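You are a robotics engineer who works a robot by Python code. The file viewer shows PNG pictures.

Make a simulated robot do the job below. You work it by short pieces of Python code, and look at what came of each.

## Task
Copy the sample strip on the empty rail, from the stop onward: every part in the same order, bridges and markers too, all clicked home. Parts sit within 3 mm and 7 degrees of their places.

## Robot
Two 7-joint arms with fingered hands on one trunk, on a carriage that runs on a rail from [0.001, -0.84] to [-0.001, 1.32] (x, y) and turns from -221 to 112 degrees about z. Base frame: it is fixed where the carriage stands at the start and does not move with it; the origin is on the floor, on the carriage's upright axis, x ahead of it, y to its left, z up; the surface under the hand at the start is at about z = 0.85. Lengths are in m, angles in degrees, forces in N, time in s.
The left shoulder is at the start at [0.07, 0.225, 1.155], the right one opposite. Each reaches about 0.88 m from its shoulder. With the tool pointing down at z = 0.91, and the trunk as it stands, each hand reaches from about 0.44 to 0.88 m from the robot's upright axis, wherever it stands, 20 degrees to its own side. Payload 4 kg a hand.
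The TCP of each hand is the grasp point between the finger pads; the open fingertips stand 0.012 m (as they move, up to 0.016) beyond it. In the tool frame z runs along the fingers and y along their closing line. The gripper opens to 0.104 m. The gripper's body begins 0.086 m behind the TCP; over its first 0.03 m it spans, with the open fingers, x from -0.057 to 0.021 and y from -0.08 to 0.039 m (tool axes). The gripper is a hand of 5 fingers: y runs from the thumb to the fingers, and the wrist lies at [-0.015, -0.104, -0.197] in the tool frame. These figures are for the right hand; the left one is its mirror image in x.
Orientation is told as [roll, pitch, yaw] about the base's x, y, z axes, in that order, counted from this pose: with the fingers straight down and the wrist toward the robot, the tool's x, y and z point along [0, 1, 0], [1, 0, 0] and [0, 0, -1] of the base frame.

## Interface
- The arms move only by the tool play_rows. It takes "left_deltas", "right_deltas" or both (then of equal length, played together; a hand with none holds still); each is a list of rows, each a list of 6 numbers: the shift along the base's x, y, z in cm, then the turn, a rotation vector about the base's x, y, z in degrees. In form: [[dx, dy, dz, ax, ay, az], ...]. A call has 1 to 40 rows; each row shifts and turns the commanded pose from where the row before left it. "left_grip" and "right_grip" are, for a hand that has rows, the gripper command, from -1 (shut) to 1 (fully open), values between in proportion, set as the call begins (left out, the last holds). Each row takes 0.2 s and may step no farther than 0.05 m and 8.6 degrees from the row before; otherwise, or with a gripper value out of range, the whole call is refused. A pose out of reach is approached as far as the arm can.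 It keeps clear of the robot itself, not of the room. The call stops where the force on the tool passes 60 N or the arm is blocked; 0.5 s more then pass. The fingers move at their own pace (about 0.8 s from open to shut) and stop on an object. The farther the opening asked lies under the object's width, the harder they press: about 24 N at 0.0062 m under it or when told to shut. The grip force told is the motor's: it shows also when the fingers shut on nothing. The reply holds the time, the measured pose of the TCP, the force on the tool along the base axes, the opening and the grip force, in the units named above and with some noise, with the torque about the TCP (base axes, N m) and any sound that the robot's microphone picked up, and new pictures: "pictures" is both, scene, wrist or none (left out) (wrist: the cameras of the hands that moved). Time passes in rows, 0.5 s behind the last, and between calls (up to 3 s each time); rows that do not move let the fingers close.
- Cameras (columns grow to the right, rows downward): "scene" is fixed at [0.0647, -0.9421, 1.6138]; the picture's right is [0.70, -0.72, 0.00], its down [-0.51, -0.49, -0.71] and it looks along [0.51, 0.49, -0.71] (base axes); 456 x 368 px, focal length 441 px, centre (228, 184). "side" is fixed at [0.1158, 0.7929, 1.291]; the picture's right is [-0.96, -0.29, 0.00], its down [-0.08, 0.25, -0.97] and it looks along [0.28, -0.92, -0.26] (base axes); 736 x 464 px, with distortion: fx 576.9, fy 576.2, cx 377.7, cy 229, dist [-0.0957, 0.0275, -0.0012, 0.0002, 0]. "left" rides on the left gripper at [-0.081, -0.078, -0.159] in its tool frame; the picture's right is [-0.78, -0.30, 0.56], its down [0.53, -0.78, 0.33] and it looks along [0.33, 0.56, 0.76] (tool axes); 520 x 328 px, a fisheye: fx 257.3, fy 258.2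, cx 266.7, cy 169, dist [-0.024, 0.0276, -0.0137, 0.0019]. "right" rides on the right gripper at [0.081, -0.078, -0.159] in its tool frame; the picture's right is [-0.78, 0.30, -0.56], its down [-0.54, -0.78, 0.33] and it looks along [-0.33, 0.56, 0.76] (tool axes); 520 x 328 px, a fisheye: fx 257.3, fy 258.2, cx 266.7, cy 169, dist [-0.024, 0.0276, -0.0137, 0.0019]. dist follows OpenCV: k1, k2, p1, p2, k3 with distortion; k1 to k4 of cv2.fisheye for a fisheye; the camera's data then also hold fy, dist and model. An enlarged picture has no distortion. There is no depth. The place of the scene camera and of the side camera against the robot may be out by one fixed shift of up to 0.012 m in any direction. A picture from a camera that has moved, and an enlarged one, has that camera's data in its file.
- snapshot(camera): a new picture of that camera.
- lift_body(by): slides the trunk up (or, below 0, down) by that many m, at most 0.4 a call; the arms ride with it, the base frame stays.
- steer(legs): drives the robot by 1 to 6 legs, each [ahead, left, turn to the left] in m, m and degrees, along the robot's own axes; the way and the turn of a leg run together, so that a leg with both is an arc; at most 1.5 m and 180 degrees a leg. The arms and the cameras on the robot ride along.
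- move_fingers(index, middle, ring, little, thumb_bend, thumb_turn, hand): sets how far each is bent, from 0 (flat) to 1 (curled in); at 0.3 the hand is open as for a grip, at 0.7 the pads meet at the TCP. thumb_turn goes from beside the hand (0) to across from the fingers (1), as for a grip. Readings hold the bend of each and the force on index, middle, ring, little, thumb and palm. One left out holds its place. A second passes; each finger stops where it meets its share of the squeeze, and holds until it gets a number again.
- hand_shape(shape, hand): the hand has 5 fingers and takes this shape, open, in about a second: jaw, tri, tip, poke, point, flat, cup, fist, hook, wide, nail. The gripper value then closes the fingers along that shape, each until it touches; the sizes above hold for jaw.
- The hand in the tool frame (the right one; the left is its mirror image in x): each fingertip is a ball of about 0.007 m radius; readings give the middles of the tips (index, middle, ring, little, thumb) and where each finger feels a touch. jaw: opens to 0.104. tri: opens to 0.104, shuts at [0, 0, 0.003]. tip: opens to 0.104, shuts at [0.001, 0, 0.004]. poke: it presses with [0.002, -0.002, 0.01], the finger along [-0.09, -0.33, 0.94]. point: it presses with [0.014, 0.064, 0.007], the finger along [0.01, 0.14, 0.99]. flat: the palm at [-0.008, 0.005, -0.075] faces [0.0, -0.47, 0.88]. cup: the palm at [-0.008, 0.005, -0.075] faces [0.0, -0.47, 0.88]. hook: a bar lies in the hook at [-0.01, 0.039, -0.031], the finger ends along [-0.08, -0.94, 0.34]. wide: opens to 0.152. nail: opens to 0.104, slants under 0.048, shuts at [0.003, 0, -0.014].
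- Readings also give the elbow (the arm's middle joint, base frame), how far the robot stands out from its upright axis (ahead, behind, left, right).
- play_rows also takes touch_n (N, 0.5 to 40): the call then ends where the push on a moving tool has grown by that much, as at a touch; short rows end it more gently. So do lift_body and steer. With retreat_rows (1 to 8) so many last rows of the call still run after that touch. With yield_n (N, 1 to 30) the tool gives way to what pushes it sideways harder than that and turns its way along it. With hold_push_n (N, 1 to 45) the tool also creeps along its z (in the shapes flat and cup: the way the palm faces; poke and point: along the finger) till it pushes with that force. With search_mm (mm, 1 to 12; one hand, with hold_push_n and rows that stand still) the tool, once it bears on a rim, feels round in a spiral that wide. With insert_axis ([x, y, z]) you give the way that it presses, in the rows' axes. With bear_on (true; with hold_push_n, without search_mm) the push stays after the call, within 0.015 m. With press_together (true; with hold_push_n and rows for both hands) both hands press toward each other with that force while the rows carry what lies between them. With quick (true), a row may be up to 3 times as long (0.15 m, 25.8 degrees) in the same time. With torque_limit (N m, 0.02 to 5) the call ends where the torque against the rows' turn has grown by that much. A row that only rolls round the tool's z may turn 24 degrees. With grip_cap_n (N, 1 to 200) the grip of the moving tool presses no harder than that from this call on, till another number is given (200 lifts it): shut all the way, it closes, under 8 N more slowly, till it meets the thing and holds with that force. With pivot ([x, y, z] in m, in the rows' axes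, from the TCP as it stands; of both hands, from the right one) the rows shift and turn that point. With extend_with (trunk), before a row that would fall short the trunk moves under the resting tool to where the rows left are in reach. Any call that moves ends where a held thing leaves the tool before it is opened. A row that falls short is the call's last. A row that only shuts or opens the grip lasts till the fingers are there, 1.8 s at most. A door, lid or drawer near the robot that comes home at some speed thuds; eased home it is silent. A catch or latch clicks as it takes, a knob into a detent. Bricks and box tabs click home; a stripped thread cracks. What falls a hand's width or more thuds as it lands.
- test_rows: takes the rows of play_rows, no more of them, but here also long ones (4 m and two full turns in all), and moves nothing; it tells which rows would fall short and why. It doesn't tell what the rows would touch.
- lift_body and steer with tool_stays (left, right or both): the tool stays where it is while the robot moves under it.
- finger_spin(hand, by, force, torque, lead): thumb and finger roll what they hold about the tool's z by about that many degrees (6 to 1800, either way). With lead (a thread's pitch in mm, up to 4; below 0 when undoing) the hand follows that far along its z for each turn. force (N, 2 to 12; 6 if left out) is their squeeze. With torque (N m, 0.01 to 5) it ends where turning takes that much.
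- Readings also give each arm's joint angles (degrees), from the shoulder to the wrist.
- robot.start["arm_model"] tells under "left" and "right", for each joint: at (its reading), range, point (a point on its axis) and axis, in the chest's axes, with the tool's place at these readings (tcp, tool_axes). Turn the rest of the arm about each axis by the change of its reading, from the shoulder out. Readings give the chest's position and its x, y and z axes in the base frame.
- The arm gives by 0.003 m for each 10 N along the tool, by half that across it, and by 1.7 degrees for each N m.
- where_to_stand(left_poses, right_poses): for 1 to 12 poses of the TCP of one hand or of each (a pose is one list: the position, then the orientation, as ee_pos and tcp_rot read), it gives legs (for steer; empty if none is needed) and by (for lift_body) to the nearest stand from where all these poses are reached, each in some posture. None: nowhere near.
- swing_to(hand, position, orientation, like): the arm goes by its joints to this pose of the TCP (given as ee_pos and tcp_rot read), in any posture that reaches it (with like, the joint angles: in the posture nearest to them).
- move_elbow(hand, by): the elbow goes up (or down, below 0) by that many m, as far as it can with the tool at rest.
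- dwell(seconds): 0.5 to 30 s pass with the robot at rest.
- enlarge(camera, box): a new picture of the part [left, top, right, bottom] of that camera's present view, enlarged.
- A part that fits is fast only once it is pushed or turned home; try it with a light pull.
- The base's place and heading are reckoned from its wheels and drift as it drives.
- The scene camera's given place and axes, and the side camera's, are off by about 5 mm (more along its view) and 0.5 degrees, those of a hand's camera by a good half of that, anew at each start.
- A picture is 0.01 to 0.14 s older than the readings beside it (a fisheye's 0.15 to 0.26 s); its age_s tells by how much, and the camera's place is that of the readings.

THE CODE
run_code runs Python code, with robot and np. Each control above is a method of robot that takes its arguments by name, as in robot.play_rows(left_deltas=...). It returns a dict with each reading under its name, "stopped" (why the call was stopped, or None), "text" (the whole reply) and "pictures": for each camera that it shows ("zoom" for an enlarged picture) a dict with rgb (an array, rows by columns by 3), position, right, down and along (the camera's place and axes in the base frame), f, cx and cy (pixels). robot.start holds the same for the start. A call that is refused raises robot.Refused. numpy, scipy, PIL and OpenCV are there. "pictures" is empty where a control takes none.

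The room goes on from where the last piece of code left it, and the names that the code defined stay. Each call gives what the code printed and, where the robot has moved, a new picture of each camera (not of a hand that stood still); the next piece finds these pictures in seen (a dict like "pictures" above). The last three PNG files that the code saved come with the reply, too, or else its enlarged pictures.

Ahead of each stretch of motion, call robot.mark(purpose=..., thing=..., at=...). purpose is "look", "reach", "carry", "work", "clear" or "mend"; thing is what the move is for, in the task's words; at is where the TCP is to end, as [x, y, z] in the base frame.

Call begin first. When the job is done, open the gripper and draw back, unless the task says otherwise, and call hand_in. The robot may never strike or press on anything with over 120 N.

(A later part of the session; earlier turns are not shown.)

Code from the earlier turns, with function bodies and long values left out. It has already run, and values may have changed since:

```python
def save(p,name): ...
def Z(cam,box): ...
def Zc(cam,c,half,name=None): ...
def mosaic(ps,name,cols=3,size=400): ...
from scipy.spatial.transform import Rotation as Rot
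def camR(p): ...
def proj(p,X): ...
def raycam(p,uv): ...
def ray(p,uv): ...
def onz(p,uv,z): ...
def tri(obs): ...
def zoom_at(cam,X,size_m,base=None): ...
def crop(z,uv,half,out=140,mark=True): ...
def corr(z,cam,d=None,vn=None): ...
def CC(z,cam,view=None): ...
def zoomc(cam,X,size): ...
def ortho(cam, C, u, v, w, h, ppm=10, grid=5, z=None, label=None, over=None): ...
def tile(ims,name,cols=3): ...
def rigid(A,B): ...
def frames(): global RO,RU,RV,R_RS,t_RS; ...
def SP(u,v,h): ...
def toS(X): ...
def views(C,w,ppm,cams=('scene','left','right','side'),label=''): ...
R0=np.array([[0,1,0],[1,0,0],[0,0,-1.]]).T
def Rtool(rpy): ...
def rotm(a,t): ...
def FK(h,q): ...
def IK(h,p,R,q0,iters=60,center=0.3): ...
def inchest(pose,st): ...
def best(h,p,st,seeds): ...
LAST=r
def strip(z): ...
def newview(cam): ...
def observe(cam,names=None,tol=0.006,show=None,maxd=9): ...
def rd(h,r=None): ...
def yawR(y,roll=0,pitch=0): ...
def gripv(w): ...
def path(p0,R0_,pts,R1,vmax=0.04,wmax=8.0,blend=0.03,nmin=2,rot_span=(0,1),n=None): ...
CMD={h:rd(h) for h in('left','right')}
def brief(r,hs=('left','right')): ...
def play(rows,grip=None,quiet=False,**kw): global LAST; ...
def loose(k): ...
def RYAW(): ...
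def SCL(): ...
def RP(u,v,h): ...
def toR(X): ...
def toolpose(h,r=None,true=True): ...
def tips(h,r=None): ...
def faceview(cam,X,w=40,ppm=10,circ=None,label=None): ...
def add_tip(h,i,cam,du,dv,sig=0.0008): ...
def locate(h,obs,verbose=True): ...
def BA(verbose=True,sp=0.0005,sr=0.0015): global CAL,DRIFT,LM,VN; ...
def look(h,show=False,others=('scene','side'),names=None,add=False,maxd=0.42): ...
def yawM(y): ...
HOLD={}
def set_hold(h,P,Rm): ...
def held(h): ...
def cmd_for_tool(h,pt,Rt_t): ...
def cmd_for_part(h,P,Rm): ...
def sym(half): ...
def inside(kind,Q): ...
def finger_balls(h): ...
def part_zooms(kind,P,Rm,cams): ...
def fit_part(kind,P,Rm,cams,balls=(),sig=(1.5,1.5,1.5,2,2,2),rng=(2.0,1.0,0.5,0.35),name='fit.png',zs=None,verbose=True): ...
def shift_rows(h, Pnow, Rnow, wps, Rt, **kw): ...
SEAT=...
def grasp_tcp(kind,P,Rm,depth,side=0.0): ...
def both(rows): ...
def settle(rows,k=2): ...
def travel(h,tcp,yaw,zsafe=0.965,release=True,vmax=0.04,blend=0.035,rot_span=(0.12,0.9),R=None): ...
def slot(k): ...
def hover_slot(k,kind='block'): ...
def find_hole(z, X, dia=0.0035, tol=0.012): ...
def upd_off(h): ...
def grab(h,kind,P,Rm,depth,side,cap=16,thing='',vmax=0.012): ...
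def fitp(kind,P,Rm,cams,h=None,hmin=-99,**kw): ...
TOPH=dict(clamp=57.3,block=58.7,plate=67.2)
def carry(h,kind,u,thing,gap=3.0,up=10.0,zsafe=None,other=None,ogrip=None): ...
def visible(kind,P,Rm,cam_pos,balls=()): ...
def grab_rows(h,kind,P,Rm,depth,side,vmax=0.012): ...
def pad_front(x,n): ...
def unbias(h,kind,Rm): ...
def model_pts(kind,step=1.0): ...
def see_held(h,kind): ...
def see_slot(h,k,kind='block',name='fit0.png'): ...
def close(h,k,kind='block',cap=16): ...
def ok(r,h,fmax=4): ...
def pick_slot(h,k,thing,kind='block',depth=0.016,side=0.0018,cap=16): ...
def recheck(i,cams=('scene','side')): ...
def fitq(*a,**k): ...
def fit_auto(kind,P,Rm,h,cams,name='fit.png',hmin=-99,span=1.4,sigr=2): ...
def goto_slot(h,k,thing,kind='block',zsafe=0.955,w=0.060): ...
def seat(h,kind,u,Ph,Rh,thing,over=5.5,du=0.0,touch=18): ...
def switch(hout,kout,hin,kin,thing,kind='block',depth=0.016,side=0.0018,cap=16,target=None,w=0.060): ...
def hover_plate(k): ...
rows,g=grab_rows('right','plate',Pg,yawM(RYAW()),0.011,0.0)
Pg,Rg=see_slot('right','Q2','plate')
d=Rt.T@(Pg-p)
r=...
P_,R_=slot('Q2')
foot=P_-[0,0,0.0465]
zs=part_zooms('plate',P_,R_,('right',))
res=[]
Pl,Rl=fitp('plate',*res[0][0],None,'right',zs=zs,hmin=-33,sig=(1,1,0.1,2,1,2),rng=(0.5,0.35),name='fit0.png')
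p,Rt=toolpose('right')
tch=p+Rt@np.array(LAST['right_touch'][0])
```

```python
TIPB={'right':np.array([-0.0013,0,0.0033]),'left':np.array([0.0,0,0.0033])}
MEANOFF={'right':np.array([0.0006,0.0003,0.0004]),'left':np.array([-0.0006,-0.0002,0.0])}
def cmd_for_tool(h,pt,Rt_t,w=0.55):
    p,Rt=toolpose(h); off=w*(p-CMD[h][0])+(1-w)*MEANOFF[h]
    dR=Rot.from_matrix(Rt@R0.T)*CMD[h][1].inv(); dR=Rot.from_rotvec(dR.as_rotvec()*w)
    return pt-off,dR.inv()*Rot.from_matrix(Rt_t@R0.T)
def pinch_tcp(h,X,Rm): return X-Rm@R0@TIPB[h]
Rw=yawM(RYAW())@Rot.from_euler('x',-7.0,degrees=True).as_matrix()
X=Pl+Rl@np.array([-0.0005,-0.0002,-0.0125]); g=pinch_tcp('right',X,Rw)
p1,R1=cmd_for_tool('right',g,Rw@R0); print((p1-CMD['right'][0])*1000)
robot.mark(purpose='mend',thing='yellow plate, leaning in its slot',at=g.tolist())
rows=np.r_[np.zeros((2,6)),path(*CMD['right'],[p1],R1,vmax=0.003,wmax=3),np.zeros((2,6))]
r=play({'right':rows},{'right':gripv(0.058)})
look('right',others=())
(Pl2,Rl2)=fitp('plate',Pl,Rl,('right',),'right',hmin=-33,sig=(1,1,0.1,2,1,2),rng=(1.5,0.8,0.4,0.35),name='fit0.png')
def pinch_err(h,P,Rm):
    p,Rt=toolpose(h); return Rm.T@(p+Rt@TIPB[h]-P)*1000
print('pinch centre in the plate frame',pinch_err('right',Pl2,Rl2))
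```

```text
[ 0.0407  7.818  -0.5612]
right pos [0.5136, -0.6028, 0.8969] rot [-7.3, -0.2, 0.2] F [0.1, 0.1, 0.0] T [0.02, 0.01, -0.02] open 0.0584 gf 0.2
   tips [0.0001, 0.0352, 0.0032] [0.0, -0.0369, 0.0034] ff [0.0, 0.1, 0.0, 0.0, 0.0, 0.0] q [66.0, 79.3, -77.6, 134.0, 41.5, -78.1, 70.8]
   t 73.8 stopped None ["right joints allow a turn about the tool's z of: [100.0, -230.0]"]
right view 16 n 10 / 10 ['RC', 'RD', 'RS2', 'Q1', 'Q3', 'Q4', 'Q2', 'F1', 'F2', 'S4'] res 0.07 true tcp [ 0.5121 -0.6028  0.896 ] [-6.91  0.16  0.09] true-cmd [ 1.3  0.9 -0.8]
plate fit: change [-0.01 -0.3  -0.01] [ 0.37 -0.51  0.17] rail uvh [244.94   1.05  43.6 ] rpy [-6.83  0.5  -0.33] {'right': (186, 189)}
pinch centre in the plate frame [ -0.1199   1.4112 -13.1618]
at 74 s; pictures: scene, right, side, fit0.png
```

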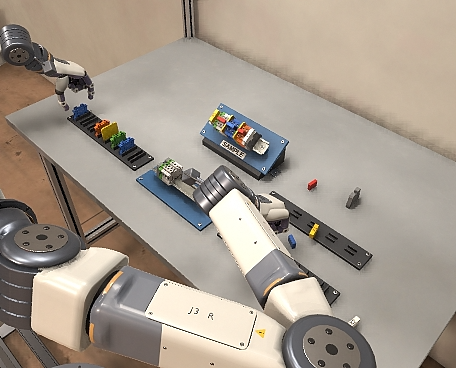

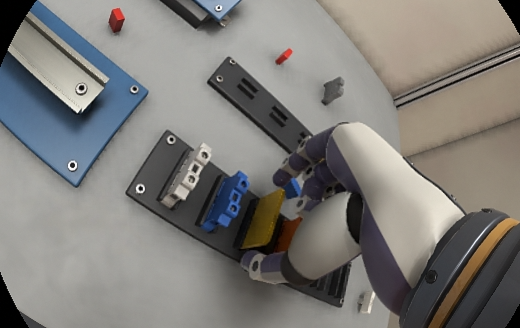

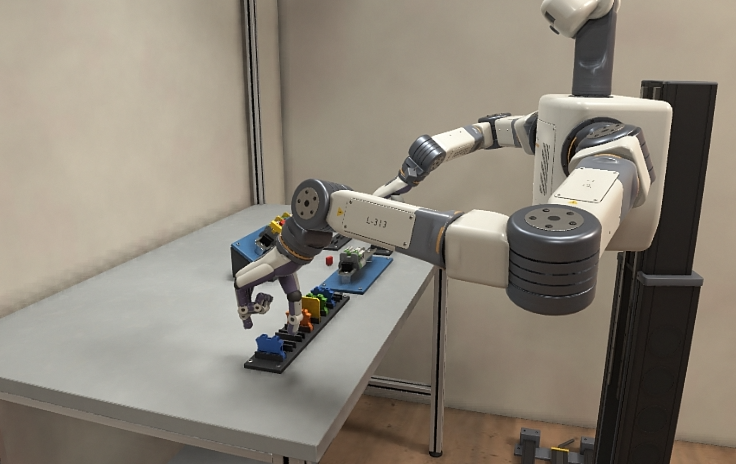

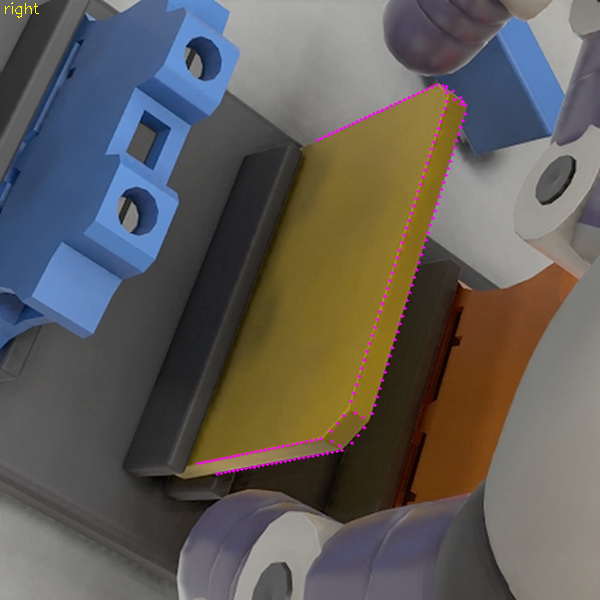

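```python
robot.mark(purpose='mend',thing='yellow plate, leaning in its slot',at=g.tolist())
r=play({'right':[[-0.03,-0.1,0.01,0,0,0]]},quiet=True)
r=play({'right':np.zeros((1,6))},{'right':-1},grip_cap_n=14); print(r['right_touch'])
look('right',others=())
Pl3,Rl3=fit_auto('plate',Pl2,Rl2,'right',('right',),hmin=-33,name='fit0.png')
print('pinch centre in the plate frame',pinch_err('right',Pl3,Rl3))
set_hold('right',Pl3,Rl3)
```

```text
right pos [0.5117, -0.6036, 0.8971] rot [-7.3, -0.1, 0.2] F [0.8, 0.3, -0.3] T [0.0, -0.05, 0.0] open 0.0414 gf 13.9
   tips [-0.001, 0.0256, 0.0035] [0.0001, -0.0302, 0.0026] ff [12.7, 0.1, 0.0, 0.0, 12.8, 0.0] q [65.9, 79.5, -77.6, 134.2, 41.5, -78.0, 70.8]
   t 75.8 stopped None ["right joints allow a turn about the tool's z of: [100.0, -230.0]"]
[[-0.0003, 0.0212, 0.0038], None, None, None, [-0.0002, -0.0247, 0.0025]]
right view 17 n 10 / 10 ['RC', 'RD', 'RS2', 'Q1', 'Q3', 'Q4', 'Q2', 'F1', 'F2', 'S4'] res 0.08 true tcp [ 0.511  -0.6046  0.8968] [-7.2  -0.14  0.11] true-cmd [ 0.6  0.1 -0.1]
one camera:  uvh [244.85  -0.28  43.6 ] rpy [-6.8   1.08 -0.52] {'right': (126, 147)} 0.86
plate fit: change [0.14 0.   0.  ] [ 0.22  0.41 -0.22] rail uvh [244.84  -0.14  43.6 ] rpy [-6.58  1.46 -0.78] {'right': (132, 147)}
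pinch centre in the plate frame [  0.2366  -0.602  -12.5925]
at 76 s; pictures: scene, right, side, fit0.png
```

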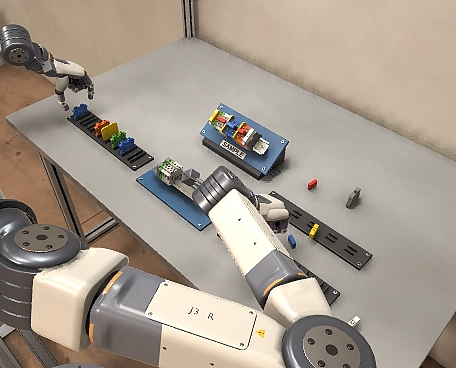

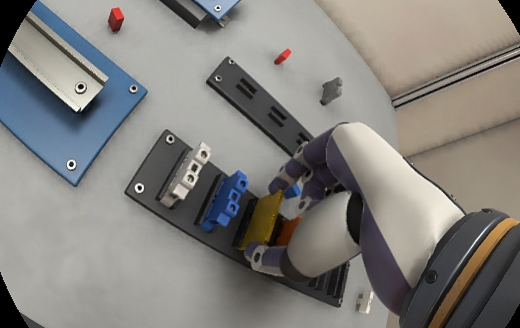

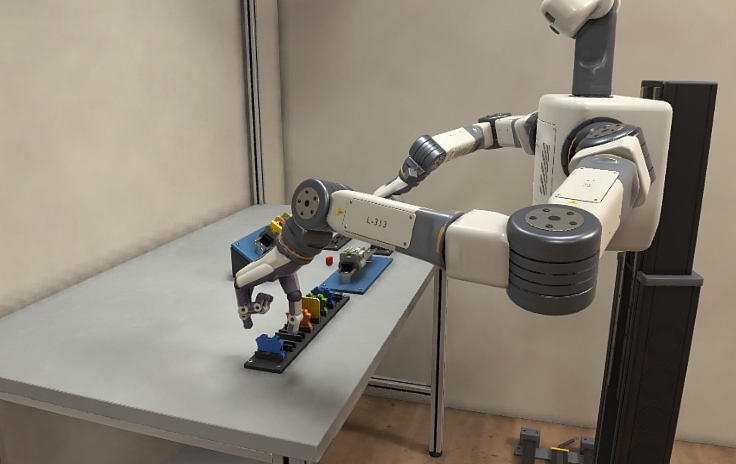

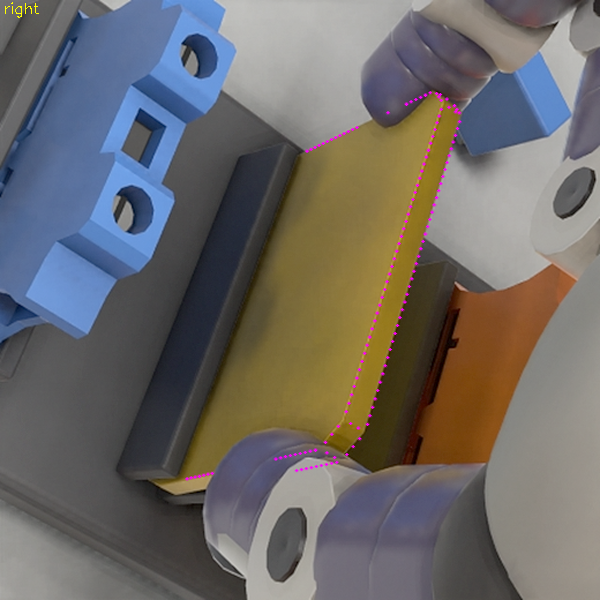

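```python
HOLD['right']=(HOLD['right'][0],toolpose('right')[1].T@yawM(RYAW())@Rot.from_euler('xyz',[-6.8,0.4,-0.3],degrees=True).as_matrix())
def carry(h,kind,u,thing,gap=3.5,up=10.0,zsafe=0.960,lean=0.0,Rm=None,vmax=0.035):
    p1,R1=cmd_for_part(h,RP(u+gap,0,TOPH[kind]+up),yawM(RYAW()) if Rm is None else Rm); p0=CMD[h][0]
    robot.mark(purpose='carry',thing=thing,at=(p1-[0,-gap/1000,up/1000]).tolist())
    rows={h:path(*CMD[h],[[p0[0],p0[1]+lean*(zsafe-p0[2]),zsafe],[p1[0],p1[1],zsafe],p1],R1,vmax=vmax,blend=0.03,rot_span=(0.15,0.85))}
    t=robot.test_rows(**{k+'_deltas':v.tolist() for k,v in both(rows).items()})
    if not t['text'].startswith('every row'): print(t['text']); return None
    return play(settle(rows))
TOPH['plate']=67.1
r=carry('right','plate',SEAT[5][1],'yellow plate',gap=5,zsafe=0.962,lean=0.12); ok(r,'right')
Ph,Rh=see_held('right','plate')
```

```text
right pos [0.51, -0.3495, 0.9304] rot [-0.7, -0.5, 0.4] F [0.2, 0.5, 0.0] T [0.02, 0.01, -0.01] open 0.0414 gf 13.8
   tips [-0.001, 0.0256, 0.0035] [0.0001, -0.0302, 0.0026] ff [12.6, 0.0, 0.0, 0.0, 12.7, 0.0] q [72.6, 33.4, -76.5, 121.9, 41.2, -104.1, 89.8]
   t 78.9 stopped None ["right joints allow a turn about the tool's z of: [80.0, -250.0]"]
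right view 18 n 9 / 9 ['RA', 'RB', 'RD', 'RS1', 'Q1', 'L1', 'L2', 'S1', 'S2'] res 0.03 true tcp [ 0.5081 -0.3509  0.9288] [-0.67 -0.41  0.31] true-cmd [-1.8 -0.7 -1.2]
expected [-9.19 -2.4  75.77]
one camera:  uvh [-8.22 -1.02 75.77] rpy [-0.95 -0.54  0.5 ] {'right': (150, 180)} 0.83
plate fit: change [-0. -0.  0.] [-0.04 -0.07  0.01] rail uvh [-8.22 -1.02 75.77] rpy [-1.   -0.61  0.51] {'right': (151, 185)}
at 79 s; pictures: scene, right, side, fit.png
```

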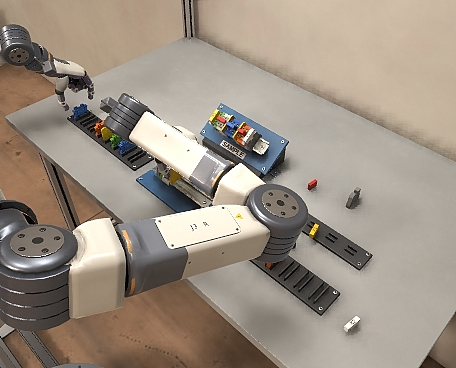

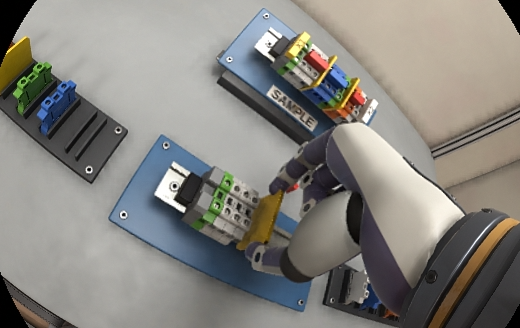

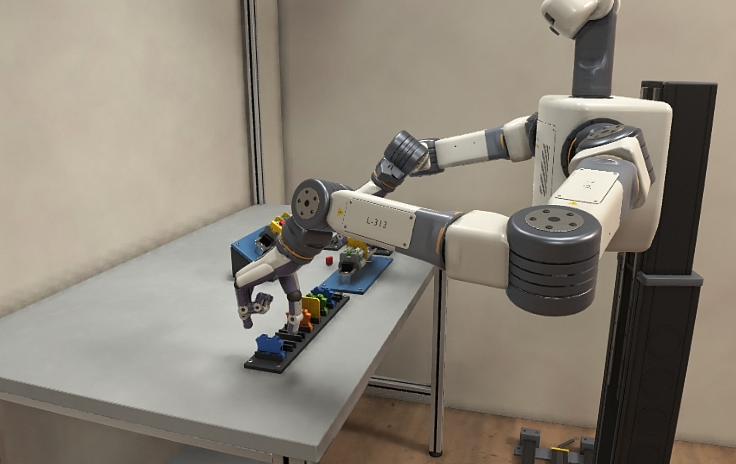

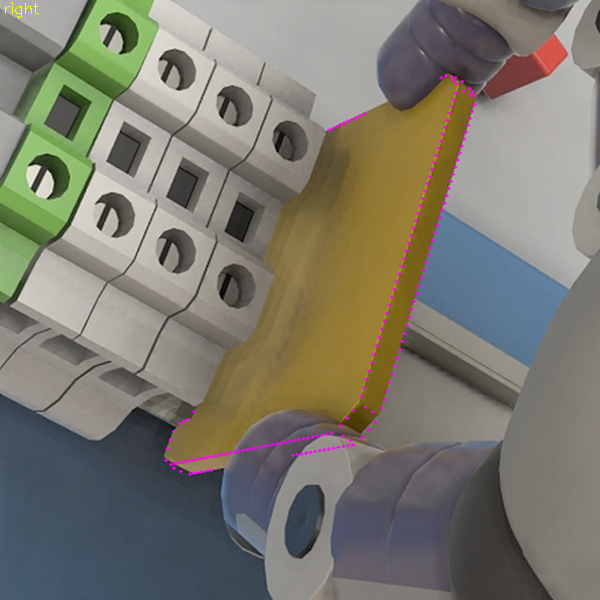

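```python
a=fitp('plate',Ph,Rh,('right','side'),'right',sig=(1,1,1,1,1,1),rng=(1.5,0.8,0.4,0.35))
```

```text
plate fit: change [-0.25  0.6   0.84] [-0.14  0.22 -0.1 ] rail uvh [-8.83 -1.29 76.6 ] rpy [-1.13 -0.4   0.41] {'right': (148, 185), 'side': (92, 194)}
at 79 s; pictures: fit.png
```

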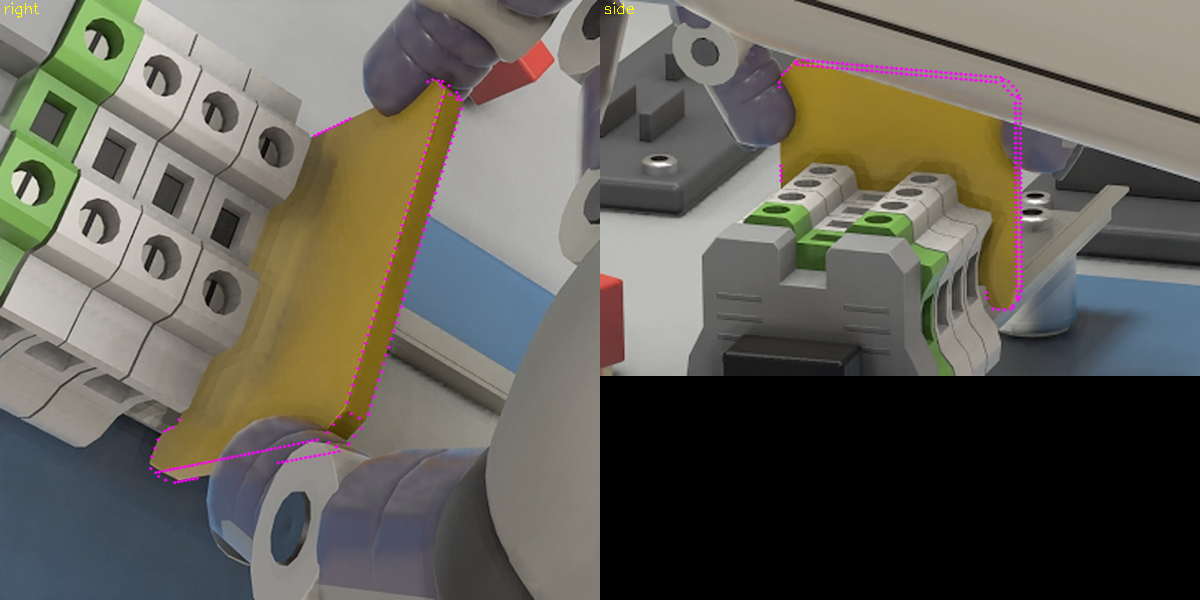

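```python
RAILOFF={'right':np.array([-0.0005,0.0002,-0.0002]),'left':np.array([-0.0003,0.0,-0.0003])}
def revert(h,k=0.4): return k*(RAILOFF[h]-(toolpose(h)[0]-CMD[h][0]))
Ph,Rh=a
snap,_=seat('right','plate',SEAT[5][1],Ph+revert('right'),Rh,'the yellow plate',du=0.1)
```

```text
right pos [0.5115, -0.3428, 0.9185] rot [0.9, -0.5, 0.0] F [-0.4, -1.4, 7.7] T [0.01, 0.04, 0.01] open 0.0416 gf 14.2
   tips [0.0006, 0.0263, 0.0023] [0.0001, -0.0302, 0.0026] ff [13.8, 0.0, 0.1, 0.0, 13.9, 0.0] q [70.9, 33.0, -76.9, 121.0, 39.3, -102.4, 90.8]
   t 80.7 stopped None ["right joints allow a turn about the tool's z of: [80.0, -250.0]", 'heard: snap']
right view 19 n 10 / 10 ['RA', 'RB', 'RD', 'RS1', 'Q1', 'Q2', 'L1', 'L2', 'S1', 'S2'] res 0.03 true tcp [ 0.5114 -0.3431  0.9196] [ 0.97 -0.58  0.01] true-cmd [0.9 1.2 4.9]
one camera:  uvh [-14.89   0.06  67.1 ] rpy [ 0.53  0.4  -0.48] {'right': (117, 133)} 0.88
plate fit: change [-0.11  0.17  0.31] [ 0.26 -0.25  0.09] rail uvh [-15.06  -0.05  67.41] rpy [ 0.79  0.15 -0.39] {'right': (124, 141), 'side': (143, 161)}
SNAP True
at 81 s; pictures: scene, right, side, fit_seat.png
```

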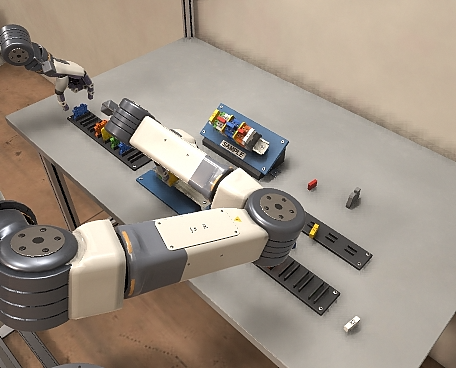

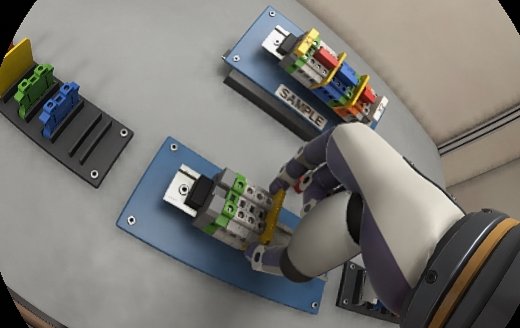

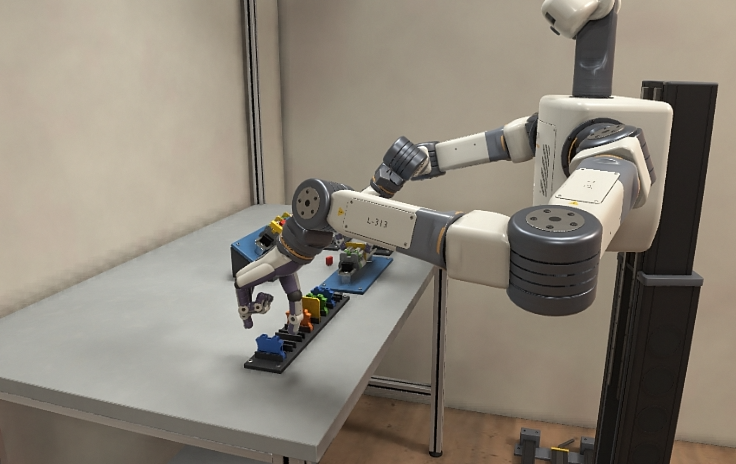

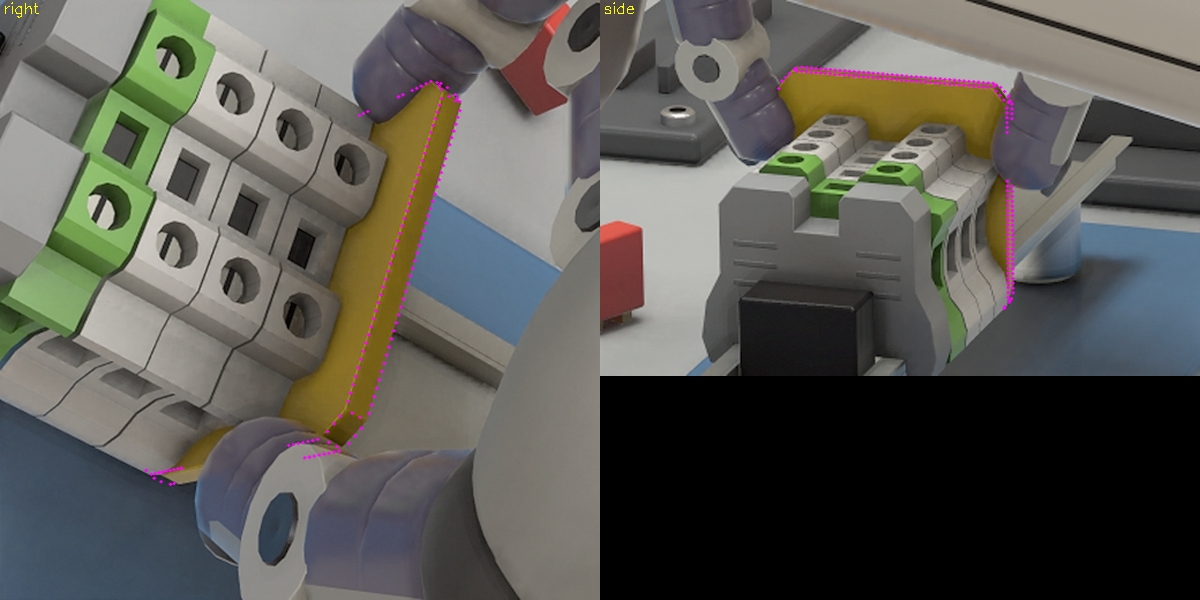

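```python
def grab_rows(h,kind,P,Rm,depth,side,vmax=0.012):
    g=pinch_tcp(h,P+Rm@np.array([0,-side,-depth]),Rm); p1,R1=cmd_for_tool(h,g,Rm@R0); p0=CMD[h][0]
    return path(*CMD[h],[[p1[0],p1[1],p0[2]-0.45*(p0[2]-p1[2])],p1],R1,vmax=vmax,blend=0.006,rot_span=(0,0.6)),g
def close(h,k,kind='block',cap=16):
    r=play({h:np.zeros((1,6))},{h:-1},grip_cap_n=cap); print(r[h+'_touch'])
    look(h,others=())
    P,Rm=fit_auto(kind,*slot(k),h,(h,),hmin=-23 if kind=='block' else -28,name='fit0.png')
    set_hold(h,P,Rm); print('pinch centre in the part',pinch_err(h,P,Rm).round(1))
    assert min(r[h+'_finger forces'][0],r[h+'_finger forces'][4])>0.6*cap
    return r
goto_slot('right','Q1','blue block')
_=recheck(5)
pick_slot('right','Q1','blue block',side=0.0022)
r=carry('right','block',SEAT[6][1],'blue block',gap=4,zsafe=0.962); ok(r,'right')
Ph,Rh=see_held('right','block')
```

```text
plate fit: change [ 0.01 -0.07  0.23] [ 0.26 -0.08 -0.12] rail uvh [-14.98   0.01  67.33] rpy [ 0.26 -0.08 -0.12] {'scene': (217, 274), 'side': (182, 188)}
right view 20 n 9 / 9 ['RC', 'RD', 'RS2', 'Q1', 'Q4', 'Q2', 'F1', 'F2', 'S4'] res 0.03 true tcp [ 0.5111 -0.575   0.9115] [ 0.05  0.24 -0.15] true-cmd [ 1.1  0.9 -1.3]
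block fit: change [ 0.   -0.19 -0.  ] [ 0.26  0.13 -0.13] rail uvh [214.26   0.    35.23] rpy [ 0.26  0.13 -0.13] {'right': (273, 283)}
right pos [0.5127, -0.5737, 0.8874] rot [0.1, 0.2, -0.1] F [0.6, 0.1, 0.8] T [-0.01, -0.04, 0.01] open 0.035 gf 15.7
   tips [-0.0003, 0.0234, 0.0034] [-0.0001, -0.0273, 0.0027] ff [12.2, 0.0, 0.0, 0.0, 12.2, 0.1] q [59.2, 78.1, -71.9, 133.7, 41.8, -73.5, 74.9]
   t 86.0 stopped None ["right joints allow a turn about the tool's z of: [100.0, -230.0]"]
[[0.0001, 0.0188, 0.0038], None, None, None, [0.0002, -0.0223, 0.0035]]
right view 21 n 9 / 9 ['RC', 'RD', 'RS2', 'Q1', 'Q4', 'Q2', 'F1', 'F2', 'S4'] res 0.06 true tcp [ 0.5128 -0.5739  0.8877] [ 0.17  0.2  -0.11] true-cmd [2.5 1.5 2. ]
one camera:  uvh [213.86  -0.99  35.23] rpy [ 0.01  0.68 -0.28] {'right': (254, 267)} 0.95
block fit: change [-0.03  0.01 -0.  ] [-0.08  0.04  0.02] rail uvh [213.85  -1.02  35.23] rpy [-0.07  0.73 -0.26] {'right': (244, 262)}
pinch centre in the part [  2.8  -1.7 -13.4]
right pos [0.5127, -0.3561, 0.9198] rot [0.2, -0.6, 0.4] F [-0.6, -0.2, 0.1] T [-0.01, 0.03, 0.0] open 0.0332 gf 15.8
   tips [-0.0003, 0.0234, 0.0034] [-0.0001, -0.0273, 0.0027] ff [15.3, 0.0, 0.1, 0.1, 15.2, 0.1] q [70.5, 35.1, -76.4, 122.4, 39.3, -102.2, 89.4]
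   t 88.9 stopped None ["right joints allow a turn about the tool's z of: [80.0, -250.0]"]
right view 22 n 10 / 10 ['RA', 'RB', 'RD', 'RS1', 'Q1', 'Q2', 'L1', 'L2', 'S1', 'S2'] res 0.03 true tcp [ 0.5119 -0.3569  0.9189] [ 0.24 -0.62  0.26] true-cmd [ 0.3  0.3 -0.9]
expected [-4.28 -1.38 66.64]
one camera:  uvh [-3.94 -0.05 66.65] rpy [ 0.9  -1.07 -0.44] {'right': (154, 272)} 0.57
block fit: change [ 0.06 -0.02  0.  ] [ 0.03 -1.83  0.98] rail uvh [-3.92  0.01 66.65] rpy [ 0.9  -2.91  0.51] {'right': (164, 272)}
at 89 s; pictures: scene, right, side, fit0.png, fit.png
```

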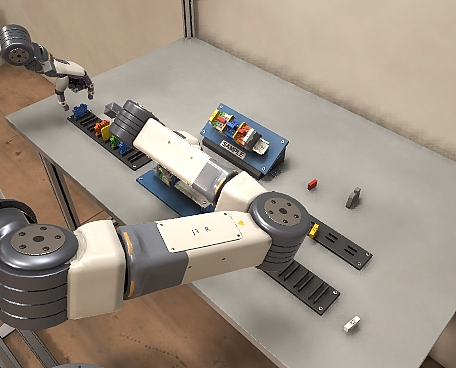

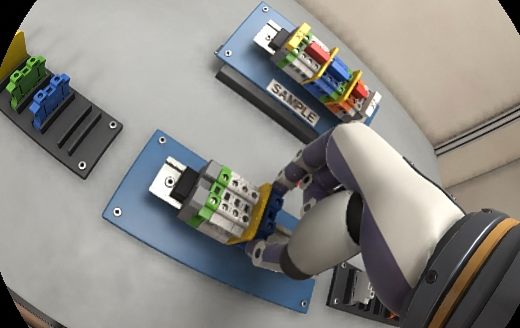

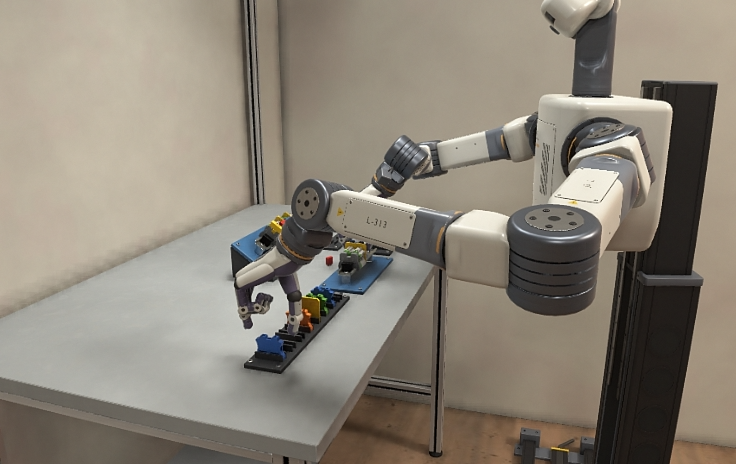

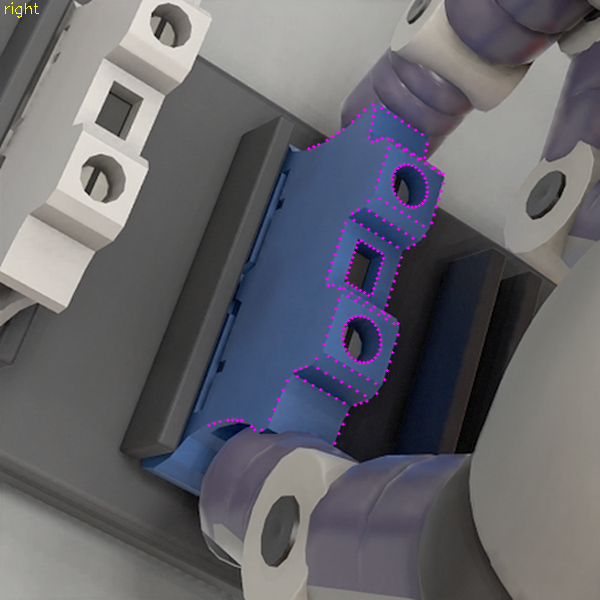

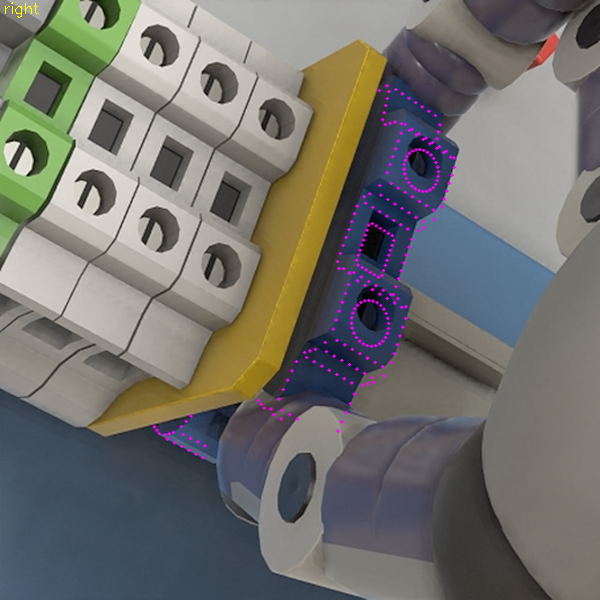

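```python
def fit_auto(kind,P,Rm,h,cams,name='fit.png',hmin=-99,span=1.3,sigr=2):
    zs=part_zooms(kind,P,Rm,cams); c0=cams[0]; res=[]
    starts=sorted([(a,b) for a in(-3,-2,-1,0,1,2,3) for b in(-1,0,1)],key=lambda t:abs(t[0])+1.5*abs(t[1]))
    for dx,dy in starts:
        res.append(fitq(kind,P+Rm@np.array([dx,dy,0])*span/1000,Rm,None,h,zs={c0:zs[c0]},sig=(1,1,0.02,sigr/4,sigr/4,sigr/2),rng=(0.8,0.5,0.35),name=None,hmin=hmin))
        if res[-1][1]>0.87: break
    (P1,R1),f,N,txt=max(res,key=lambda t:t[1]); print('one camera:',txt.split('rail')[1],'%.2f'%f); FITQ[0]=f
    use={c0:zs[c0]}
    for c in cams[1:]:
        if c not in zs: continue
        rr=[fitq(kind,P1+[0,0,dz],R1,None,h,zs={c:zs[c]},sig=(0.3,0.3,0.3,0.3,0.3,0.3),rng=(0.8,0.5,0.35),name=None,hmin=hmin) for dz in(0,0.001,-0.001)]
        o,f,N,txt=max(rr,key=lambda t:t[1])
        if f>0.68 and N>40: use[c]=zs[c]
    return fitp(kind,P1,R1,None,h,zs=use,sig=(1,1,1 if len(use)>1 else 0.02,sigr/2,sigr/2,sigr/2),rng=(1.0,0.6,0.35,0.35) if len(use)>1 else (0.4,0.35),name=name,hmin=hmin)
FITQ=[0]
Ph,Rh=fit_auto('block',*held('right'),'right',('right','scene','side'))
_=fitp('block',Ph,Rh,('scene','side'),'right',sig=(.01,)*6,name='fit2.png',verbose=False)
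```

```text
one camera:  uvh [-3.93  1.89 66.65] rpy [-0.08 -1.26  0.13] {'right': (245, 276)} 0.89
block fit: change [-0.43  0.53  0.99] [ 0.1  -0.02 -0.03] rail uvh [-4.46  1.43 67.64] rpy [ 0.03 -1.27  0.1 ] {'right': (245, 272), 'side': (70, 136)}
at 89 s; pictures: fit.png, fit2.png
```

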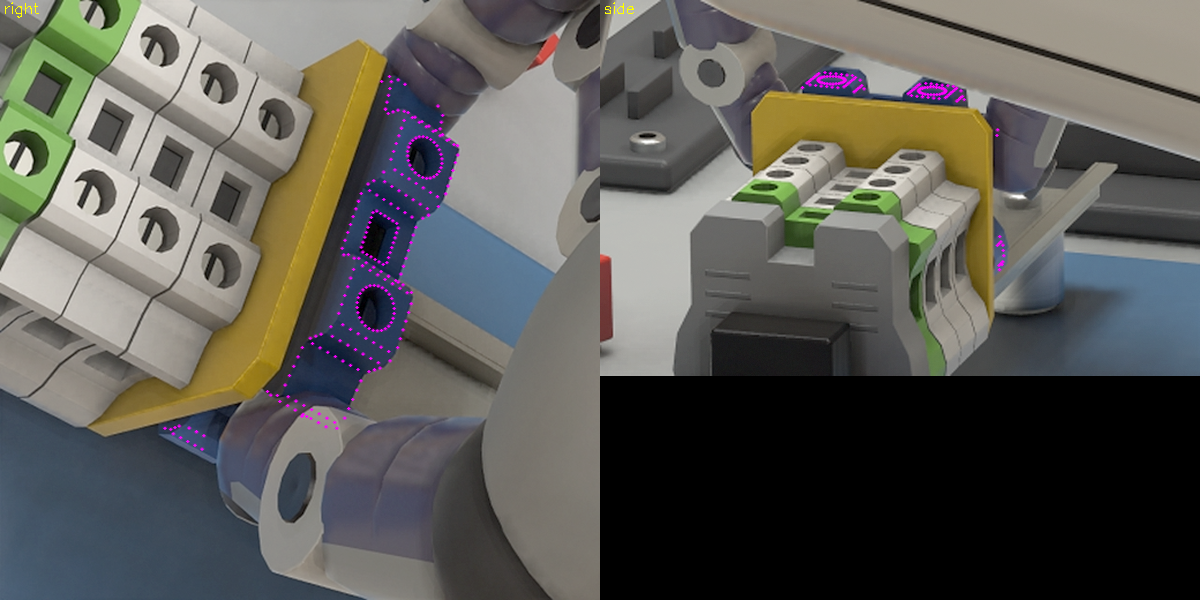

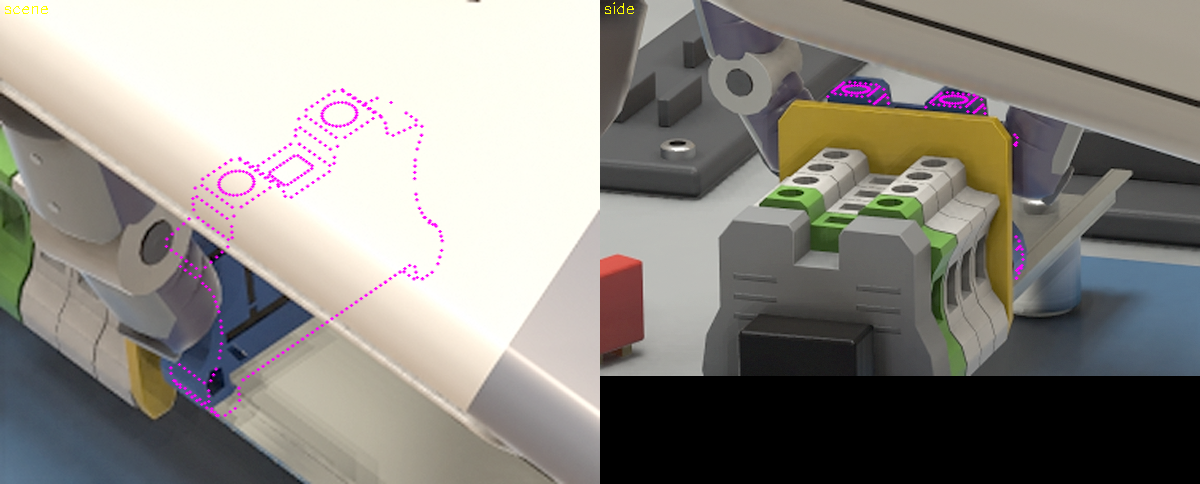

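```python
def depth_scan(kind,P,Rm,h,others,name='fit.png',hmin=-99):
    zs=part_zooms(kind,P,Rm,(h,)+tuple(others)); d=zs[h]['position']-P; d/=d[2]; out=[]
    for dz in np.arange(-2.4,3.7,0.6):
        Pq=P+d*dz/1000; row=[]
        for c in others:
            o,f,N,txt=fitq(kind,Pq,Rm,None,h,zs={c:zs[c]},sig=(.03,.03,.03,.1,.1,.1),rng=(0.9,),name=None,hmin=hmin); row.append((f,N))
        out.append((dz,Pq,row))
    print('depth scan',{c:[round(o[2][i][0],2) for o in out] for i,c in enumerate(others)})
    sc=[sum(f*N for f,N in o[2]) for o in out]; dz,Pq,row=out[int(np.argmax(sc))]
    use={h:zs[h]}
    for i,c in enumerate(others):
        fs=[o[2][i][0] for o in out]
        if row[i][0]>0.5 and row[i][0]>np.median(fs)*1.5 and row[i][1]>30: use[c]=zs[c]
    if len(use)==1: Pq=P
    return fitp(kind,Pq,Rm,None,h,zs=use,sig=(.5,.5,.5 if len(use)>1 else 0.02,1,1,1),rng=(0.6,0.4,0.35),name=name,hmin=hmin)
Ph,Rh=depth_scan('block',Ph,Rh,'right',('side','scene'))
```

```text
depth scan {'side': [0.08, 0.06, 0.2, 0.24, 0.24, 0.4, 0.6, 0.51, 0.36, 0.29, 0.22], 'scene': [0.1, 0.14, 0.07, 0.13, 0.08, 0.1, 0.13, 0.14, 0.14, 0.05, 0.04]}
block fit: change [ 0.12 -0.09 -0.13] [ 0.24  0.57 -0.39] rail uvh [-5.38  0.57 69.32] rpy [ 0.28 -0.7  -0.29] {'right': (251, 279), 'side': (151, 189)}
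at 89 s; pictures: fit.png
```

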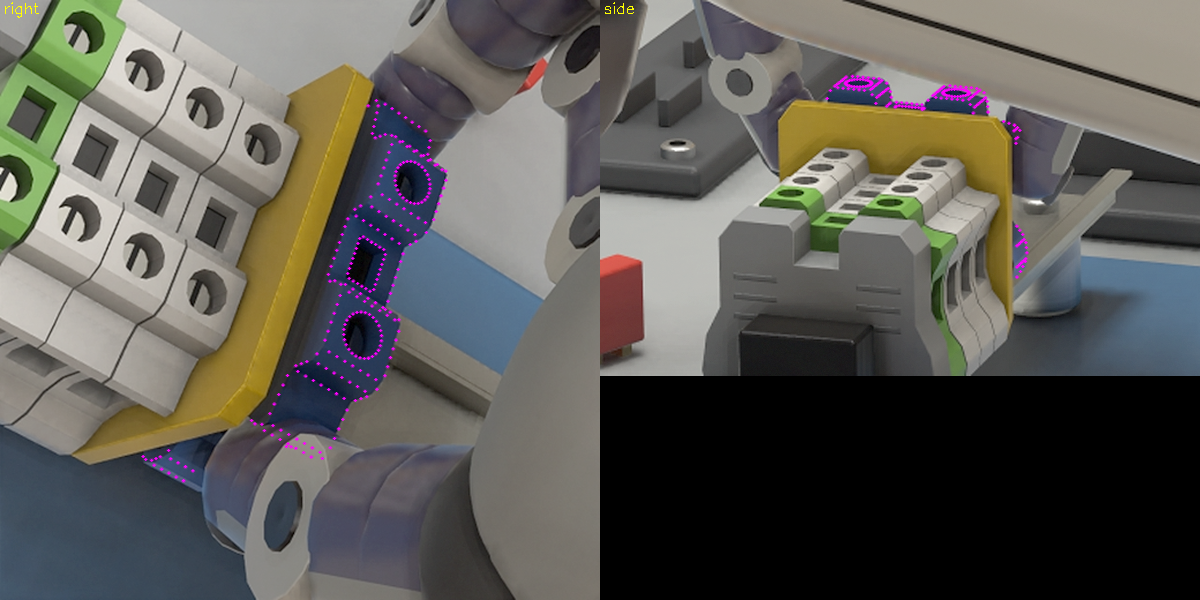

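```python
def see_held(h,kind):
    look(h); P,Rm=held(h); print('expected',toR(P).round(2))
    P,Rm=fit_auto(kind,P,Rm,h,(h,),name=None)
    return depth_scan(kind,P,Rm,h,('side','scene'))
snap,_=seat('right','block',SEAT[6][1],Ph+revert('right'),Rh,'the blue block',du=0.1)
```

```text
right pos [0.5112, -0.3532, 0.908] rot [0.1, -0.2, 0.8] F [-0.2, -1.6, 8.3] T [-0.03, 0.07, -0.04] open 0.0332 gf 15.8
   tips [0.0009, 0.0228, 0.0037] [-0.0008, -0.0265, 0.0033] ff [16.9, 0.0, 0.1, 0.0, 16.6, 0.0] q [69.3, 34.7, -77.0, 121.5, 38.1, -101.0, 89.2]
   t 90.7 stopped None ["right joints allow a turn about the tool's z of: [80.0, -250.0]", 'heard: snap']
right view 23 n 10 / 10 ['RA', 'RB', 'RD', 'RS1', 'Q1', 'Q2', 'L1', 'L2', 'S1', 'S2'] res 0.03 true tcp [ 0.5101 -0.3533  0.9089] [ 0.17 -0.24  0.63] true-cmd [-1.1  0.6  5.2]
one camera:  uvh [-8.2   0.07 58.9 ] rpy [0.09 0.96 1.9 ] {'right': (92, 109)} 0.84
block fit: change [-0.04 -0.02  0.  ] [ 0.11 -0.03  0.2 ] rail uvh [-8.19  0.03 58.9 ] rpy [0.21 0.93 2.09] {'right': (117, 136)}
SNAP True
at 91 s; pictures: scene, right, side, fit_seat.png
```

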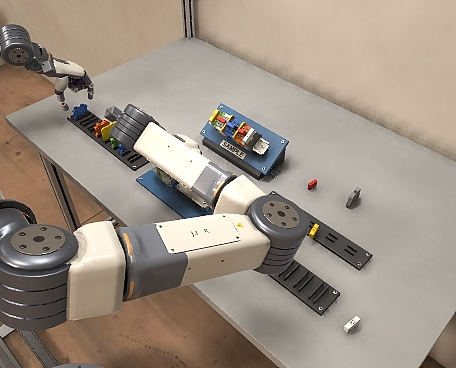

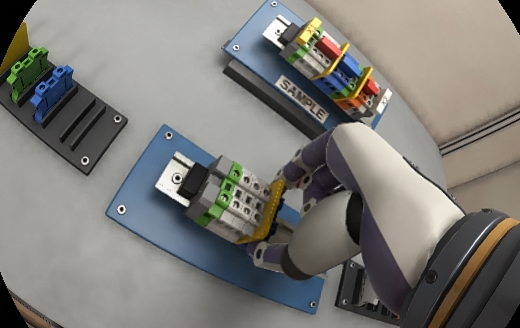

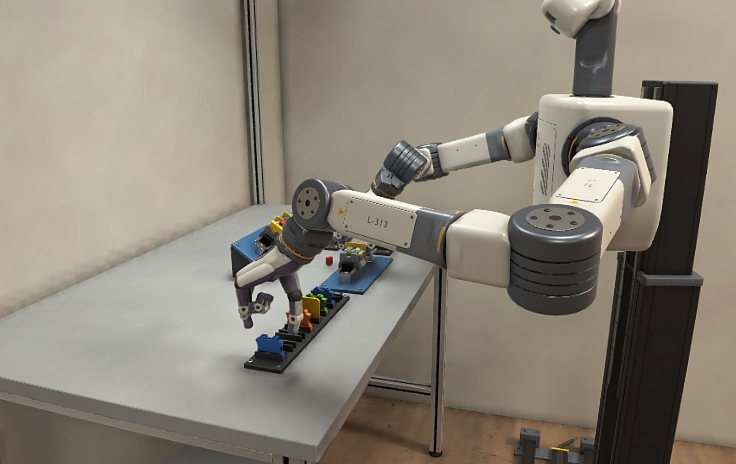

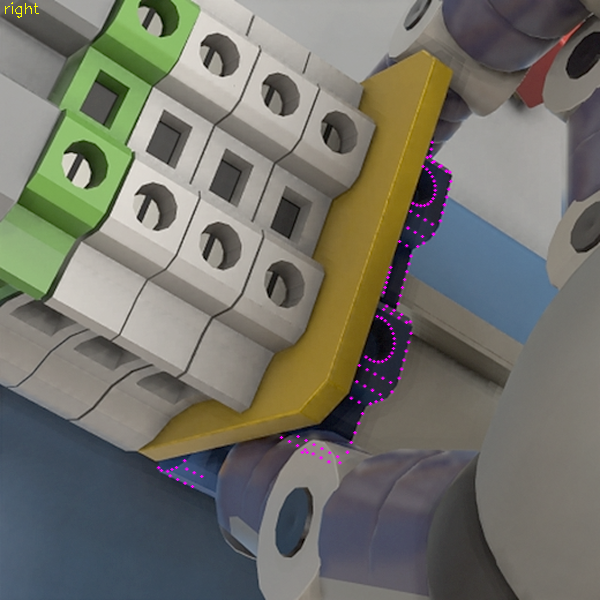

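```python
switch('right','Q3','left','L7','blue block',side=0.0015)
_=recheck(6)
_=fitp('block',RP(-8.6,0,58.9),yawM(RYAW()),('scene',),sig=(1,1,0.02,1,1,2),rng=(1,0.5,0.35),name='fit2.png')
```

```text
left view 17 n 2 / 2 ['RB', 'L2'] res 0.01 true tcp [0.5092 0.0617 0.9129] [ 0.43  0.2  -0.07] true-cmd [-1.3 -1.8  0.3]
block fit: change [ 0.76  0.22 -0.  ] [-0.25  0.38  0.03] rail uvh [-428.66    0.77   35.23] rpy [-0.25  0.38  0.03] {'left': (277, 284)}
left pos [0.5112, 0.065, 0.8846] rot [-0.2, -0.4, 0.0] F [0.4, -0.4, 0.9] T [-0.02, -0.01, 0.02] open 0.0366 gf 16.1
   tips [-0.0005, 0.0229, 0.004] [0.0, -0.0268, 0.0025] ff [13.7, 0.0, 0.0, 0.0, 13.7, 0.0] q [64.3, 63.3, -69.4, 101.0, 62.1, -55.5, 27.8]
   t 95.4 stopped None ["left joints allow a turn about the tool's z of: [170.0, -160.0]"]
[[-0.0001, 0.0193, 0.0042], None, None, None, [-0.0002, -0.0215, 0.0025]]
left view 18 n 2 / 2 ['RB', 'L2'] res 0.02 true tcp [0.5087 0.0646 0.8833] [-0.11 -0.21  0.05] true-cmd [-2.3 -0.5 -1.6]
one camera:  uvh [-428.91    0.09   35.23] rpy [-1.13  0.59  0.2 ] {'left': (233, 280)} 0.83
block fit: change [ 0.    0.01 -0.  ] [-0.17  0.04 -0.01] rail uvh [-428.92    0.09   35.22] rpy [-1.3   0.63  0.2 ] {'left': (235, 281)}
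pinch centre in the part [ -0.5  -0.8 -17.8]
block fit: change [-0.27 -0.87  0.47] [0.28 0.39 2.89] rail uvh [-8.03 -0.27 59.37] rpy [0.29 0.38 2.89] {'scene': (369, 398), 'side': (7, 26)}
block fit: change [ 0.05 -0.16 -0.  ] [0.22 0.34 2.85] rail uvh [-8.43  0.05 58.9 ] rpy [0.23 0.33 2.85] {'scene': (370, 398)}
at 95 s; pictures: scene, right, left, side, fit0.png, fit2.png
```

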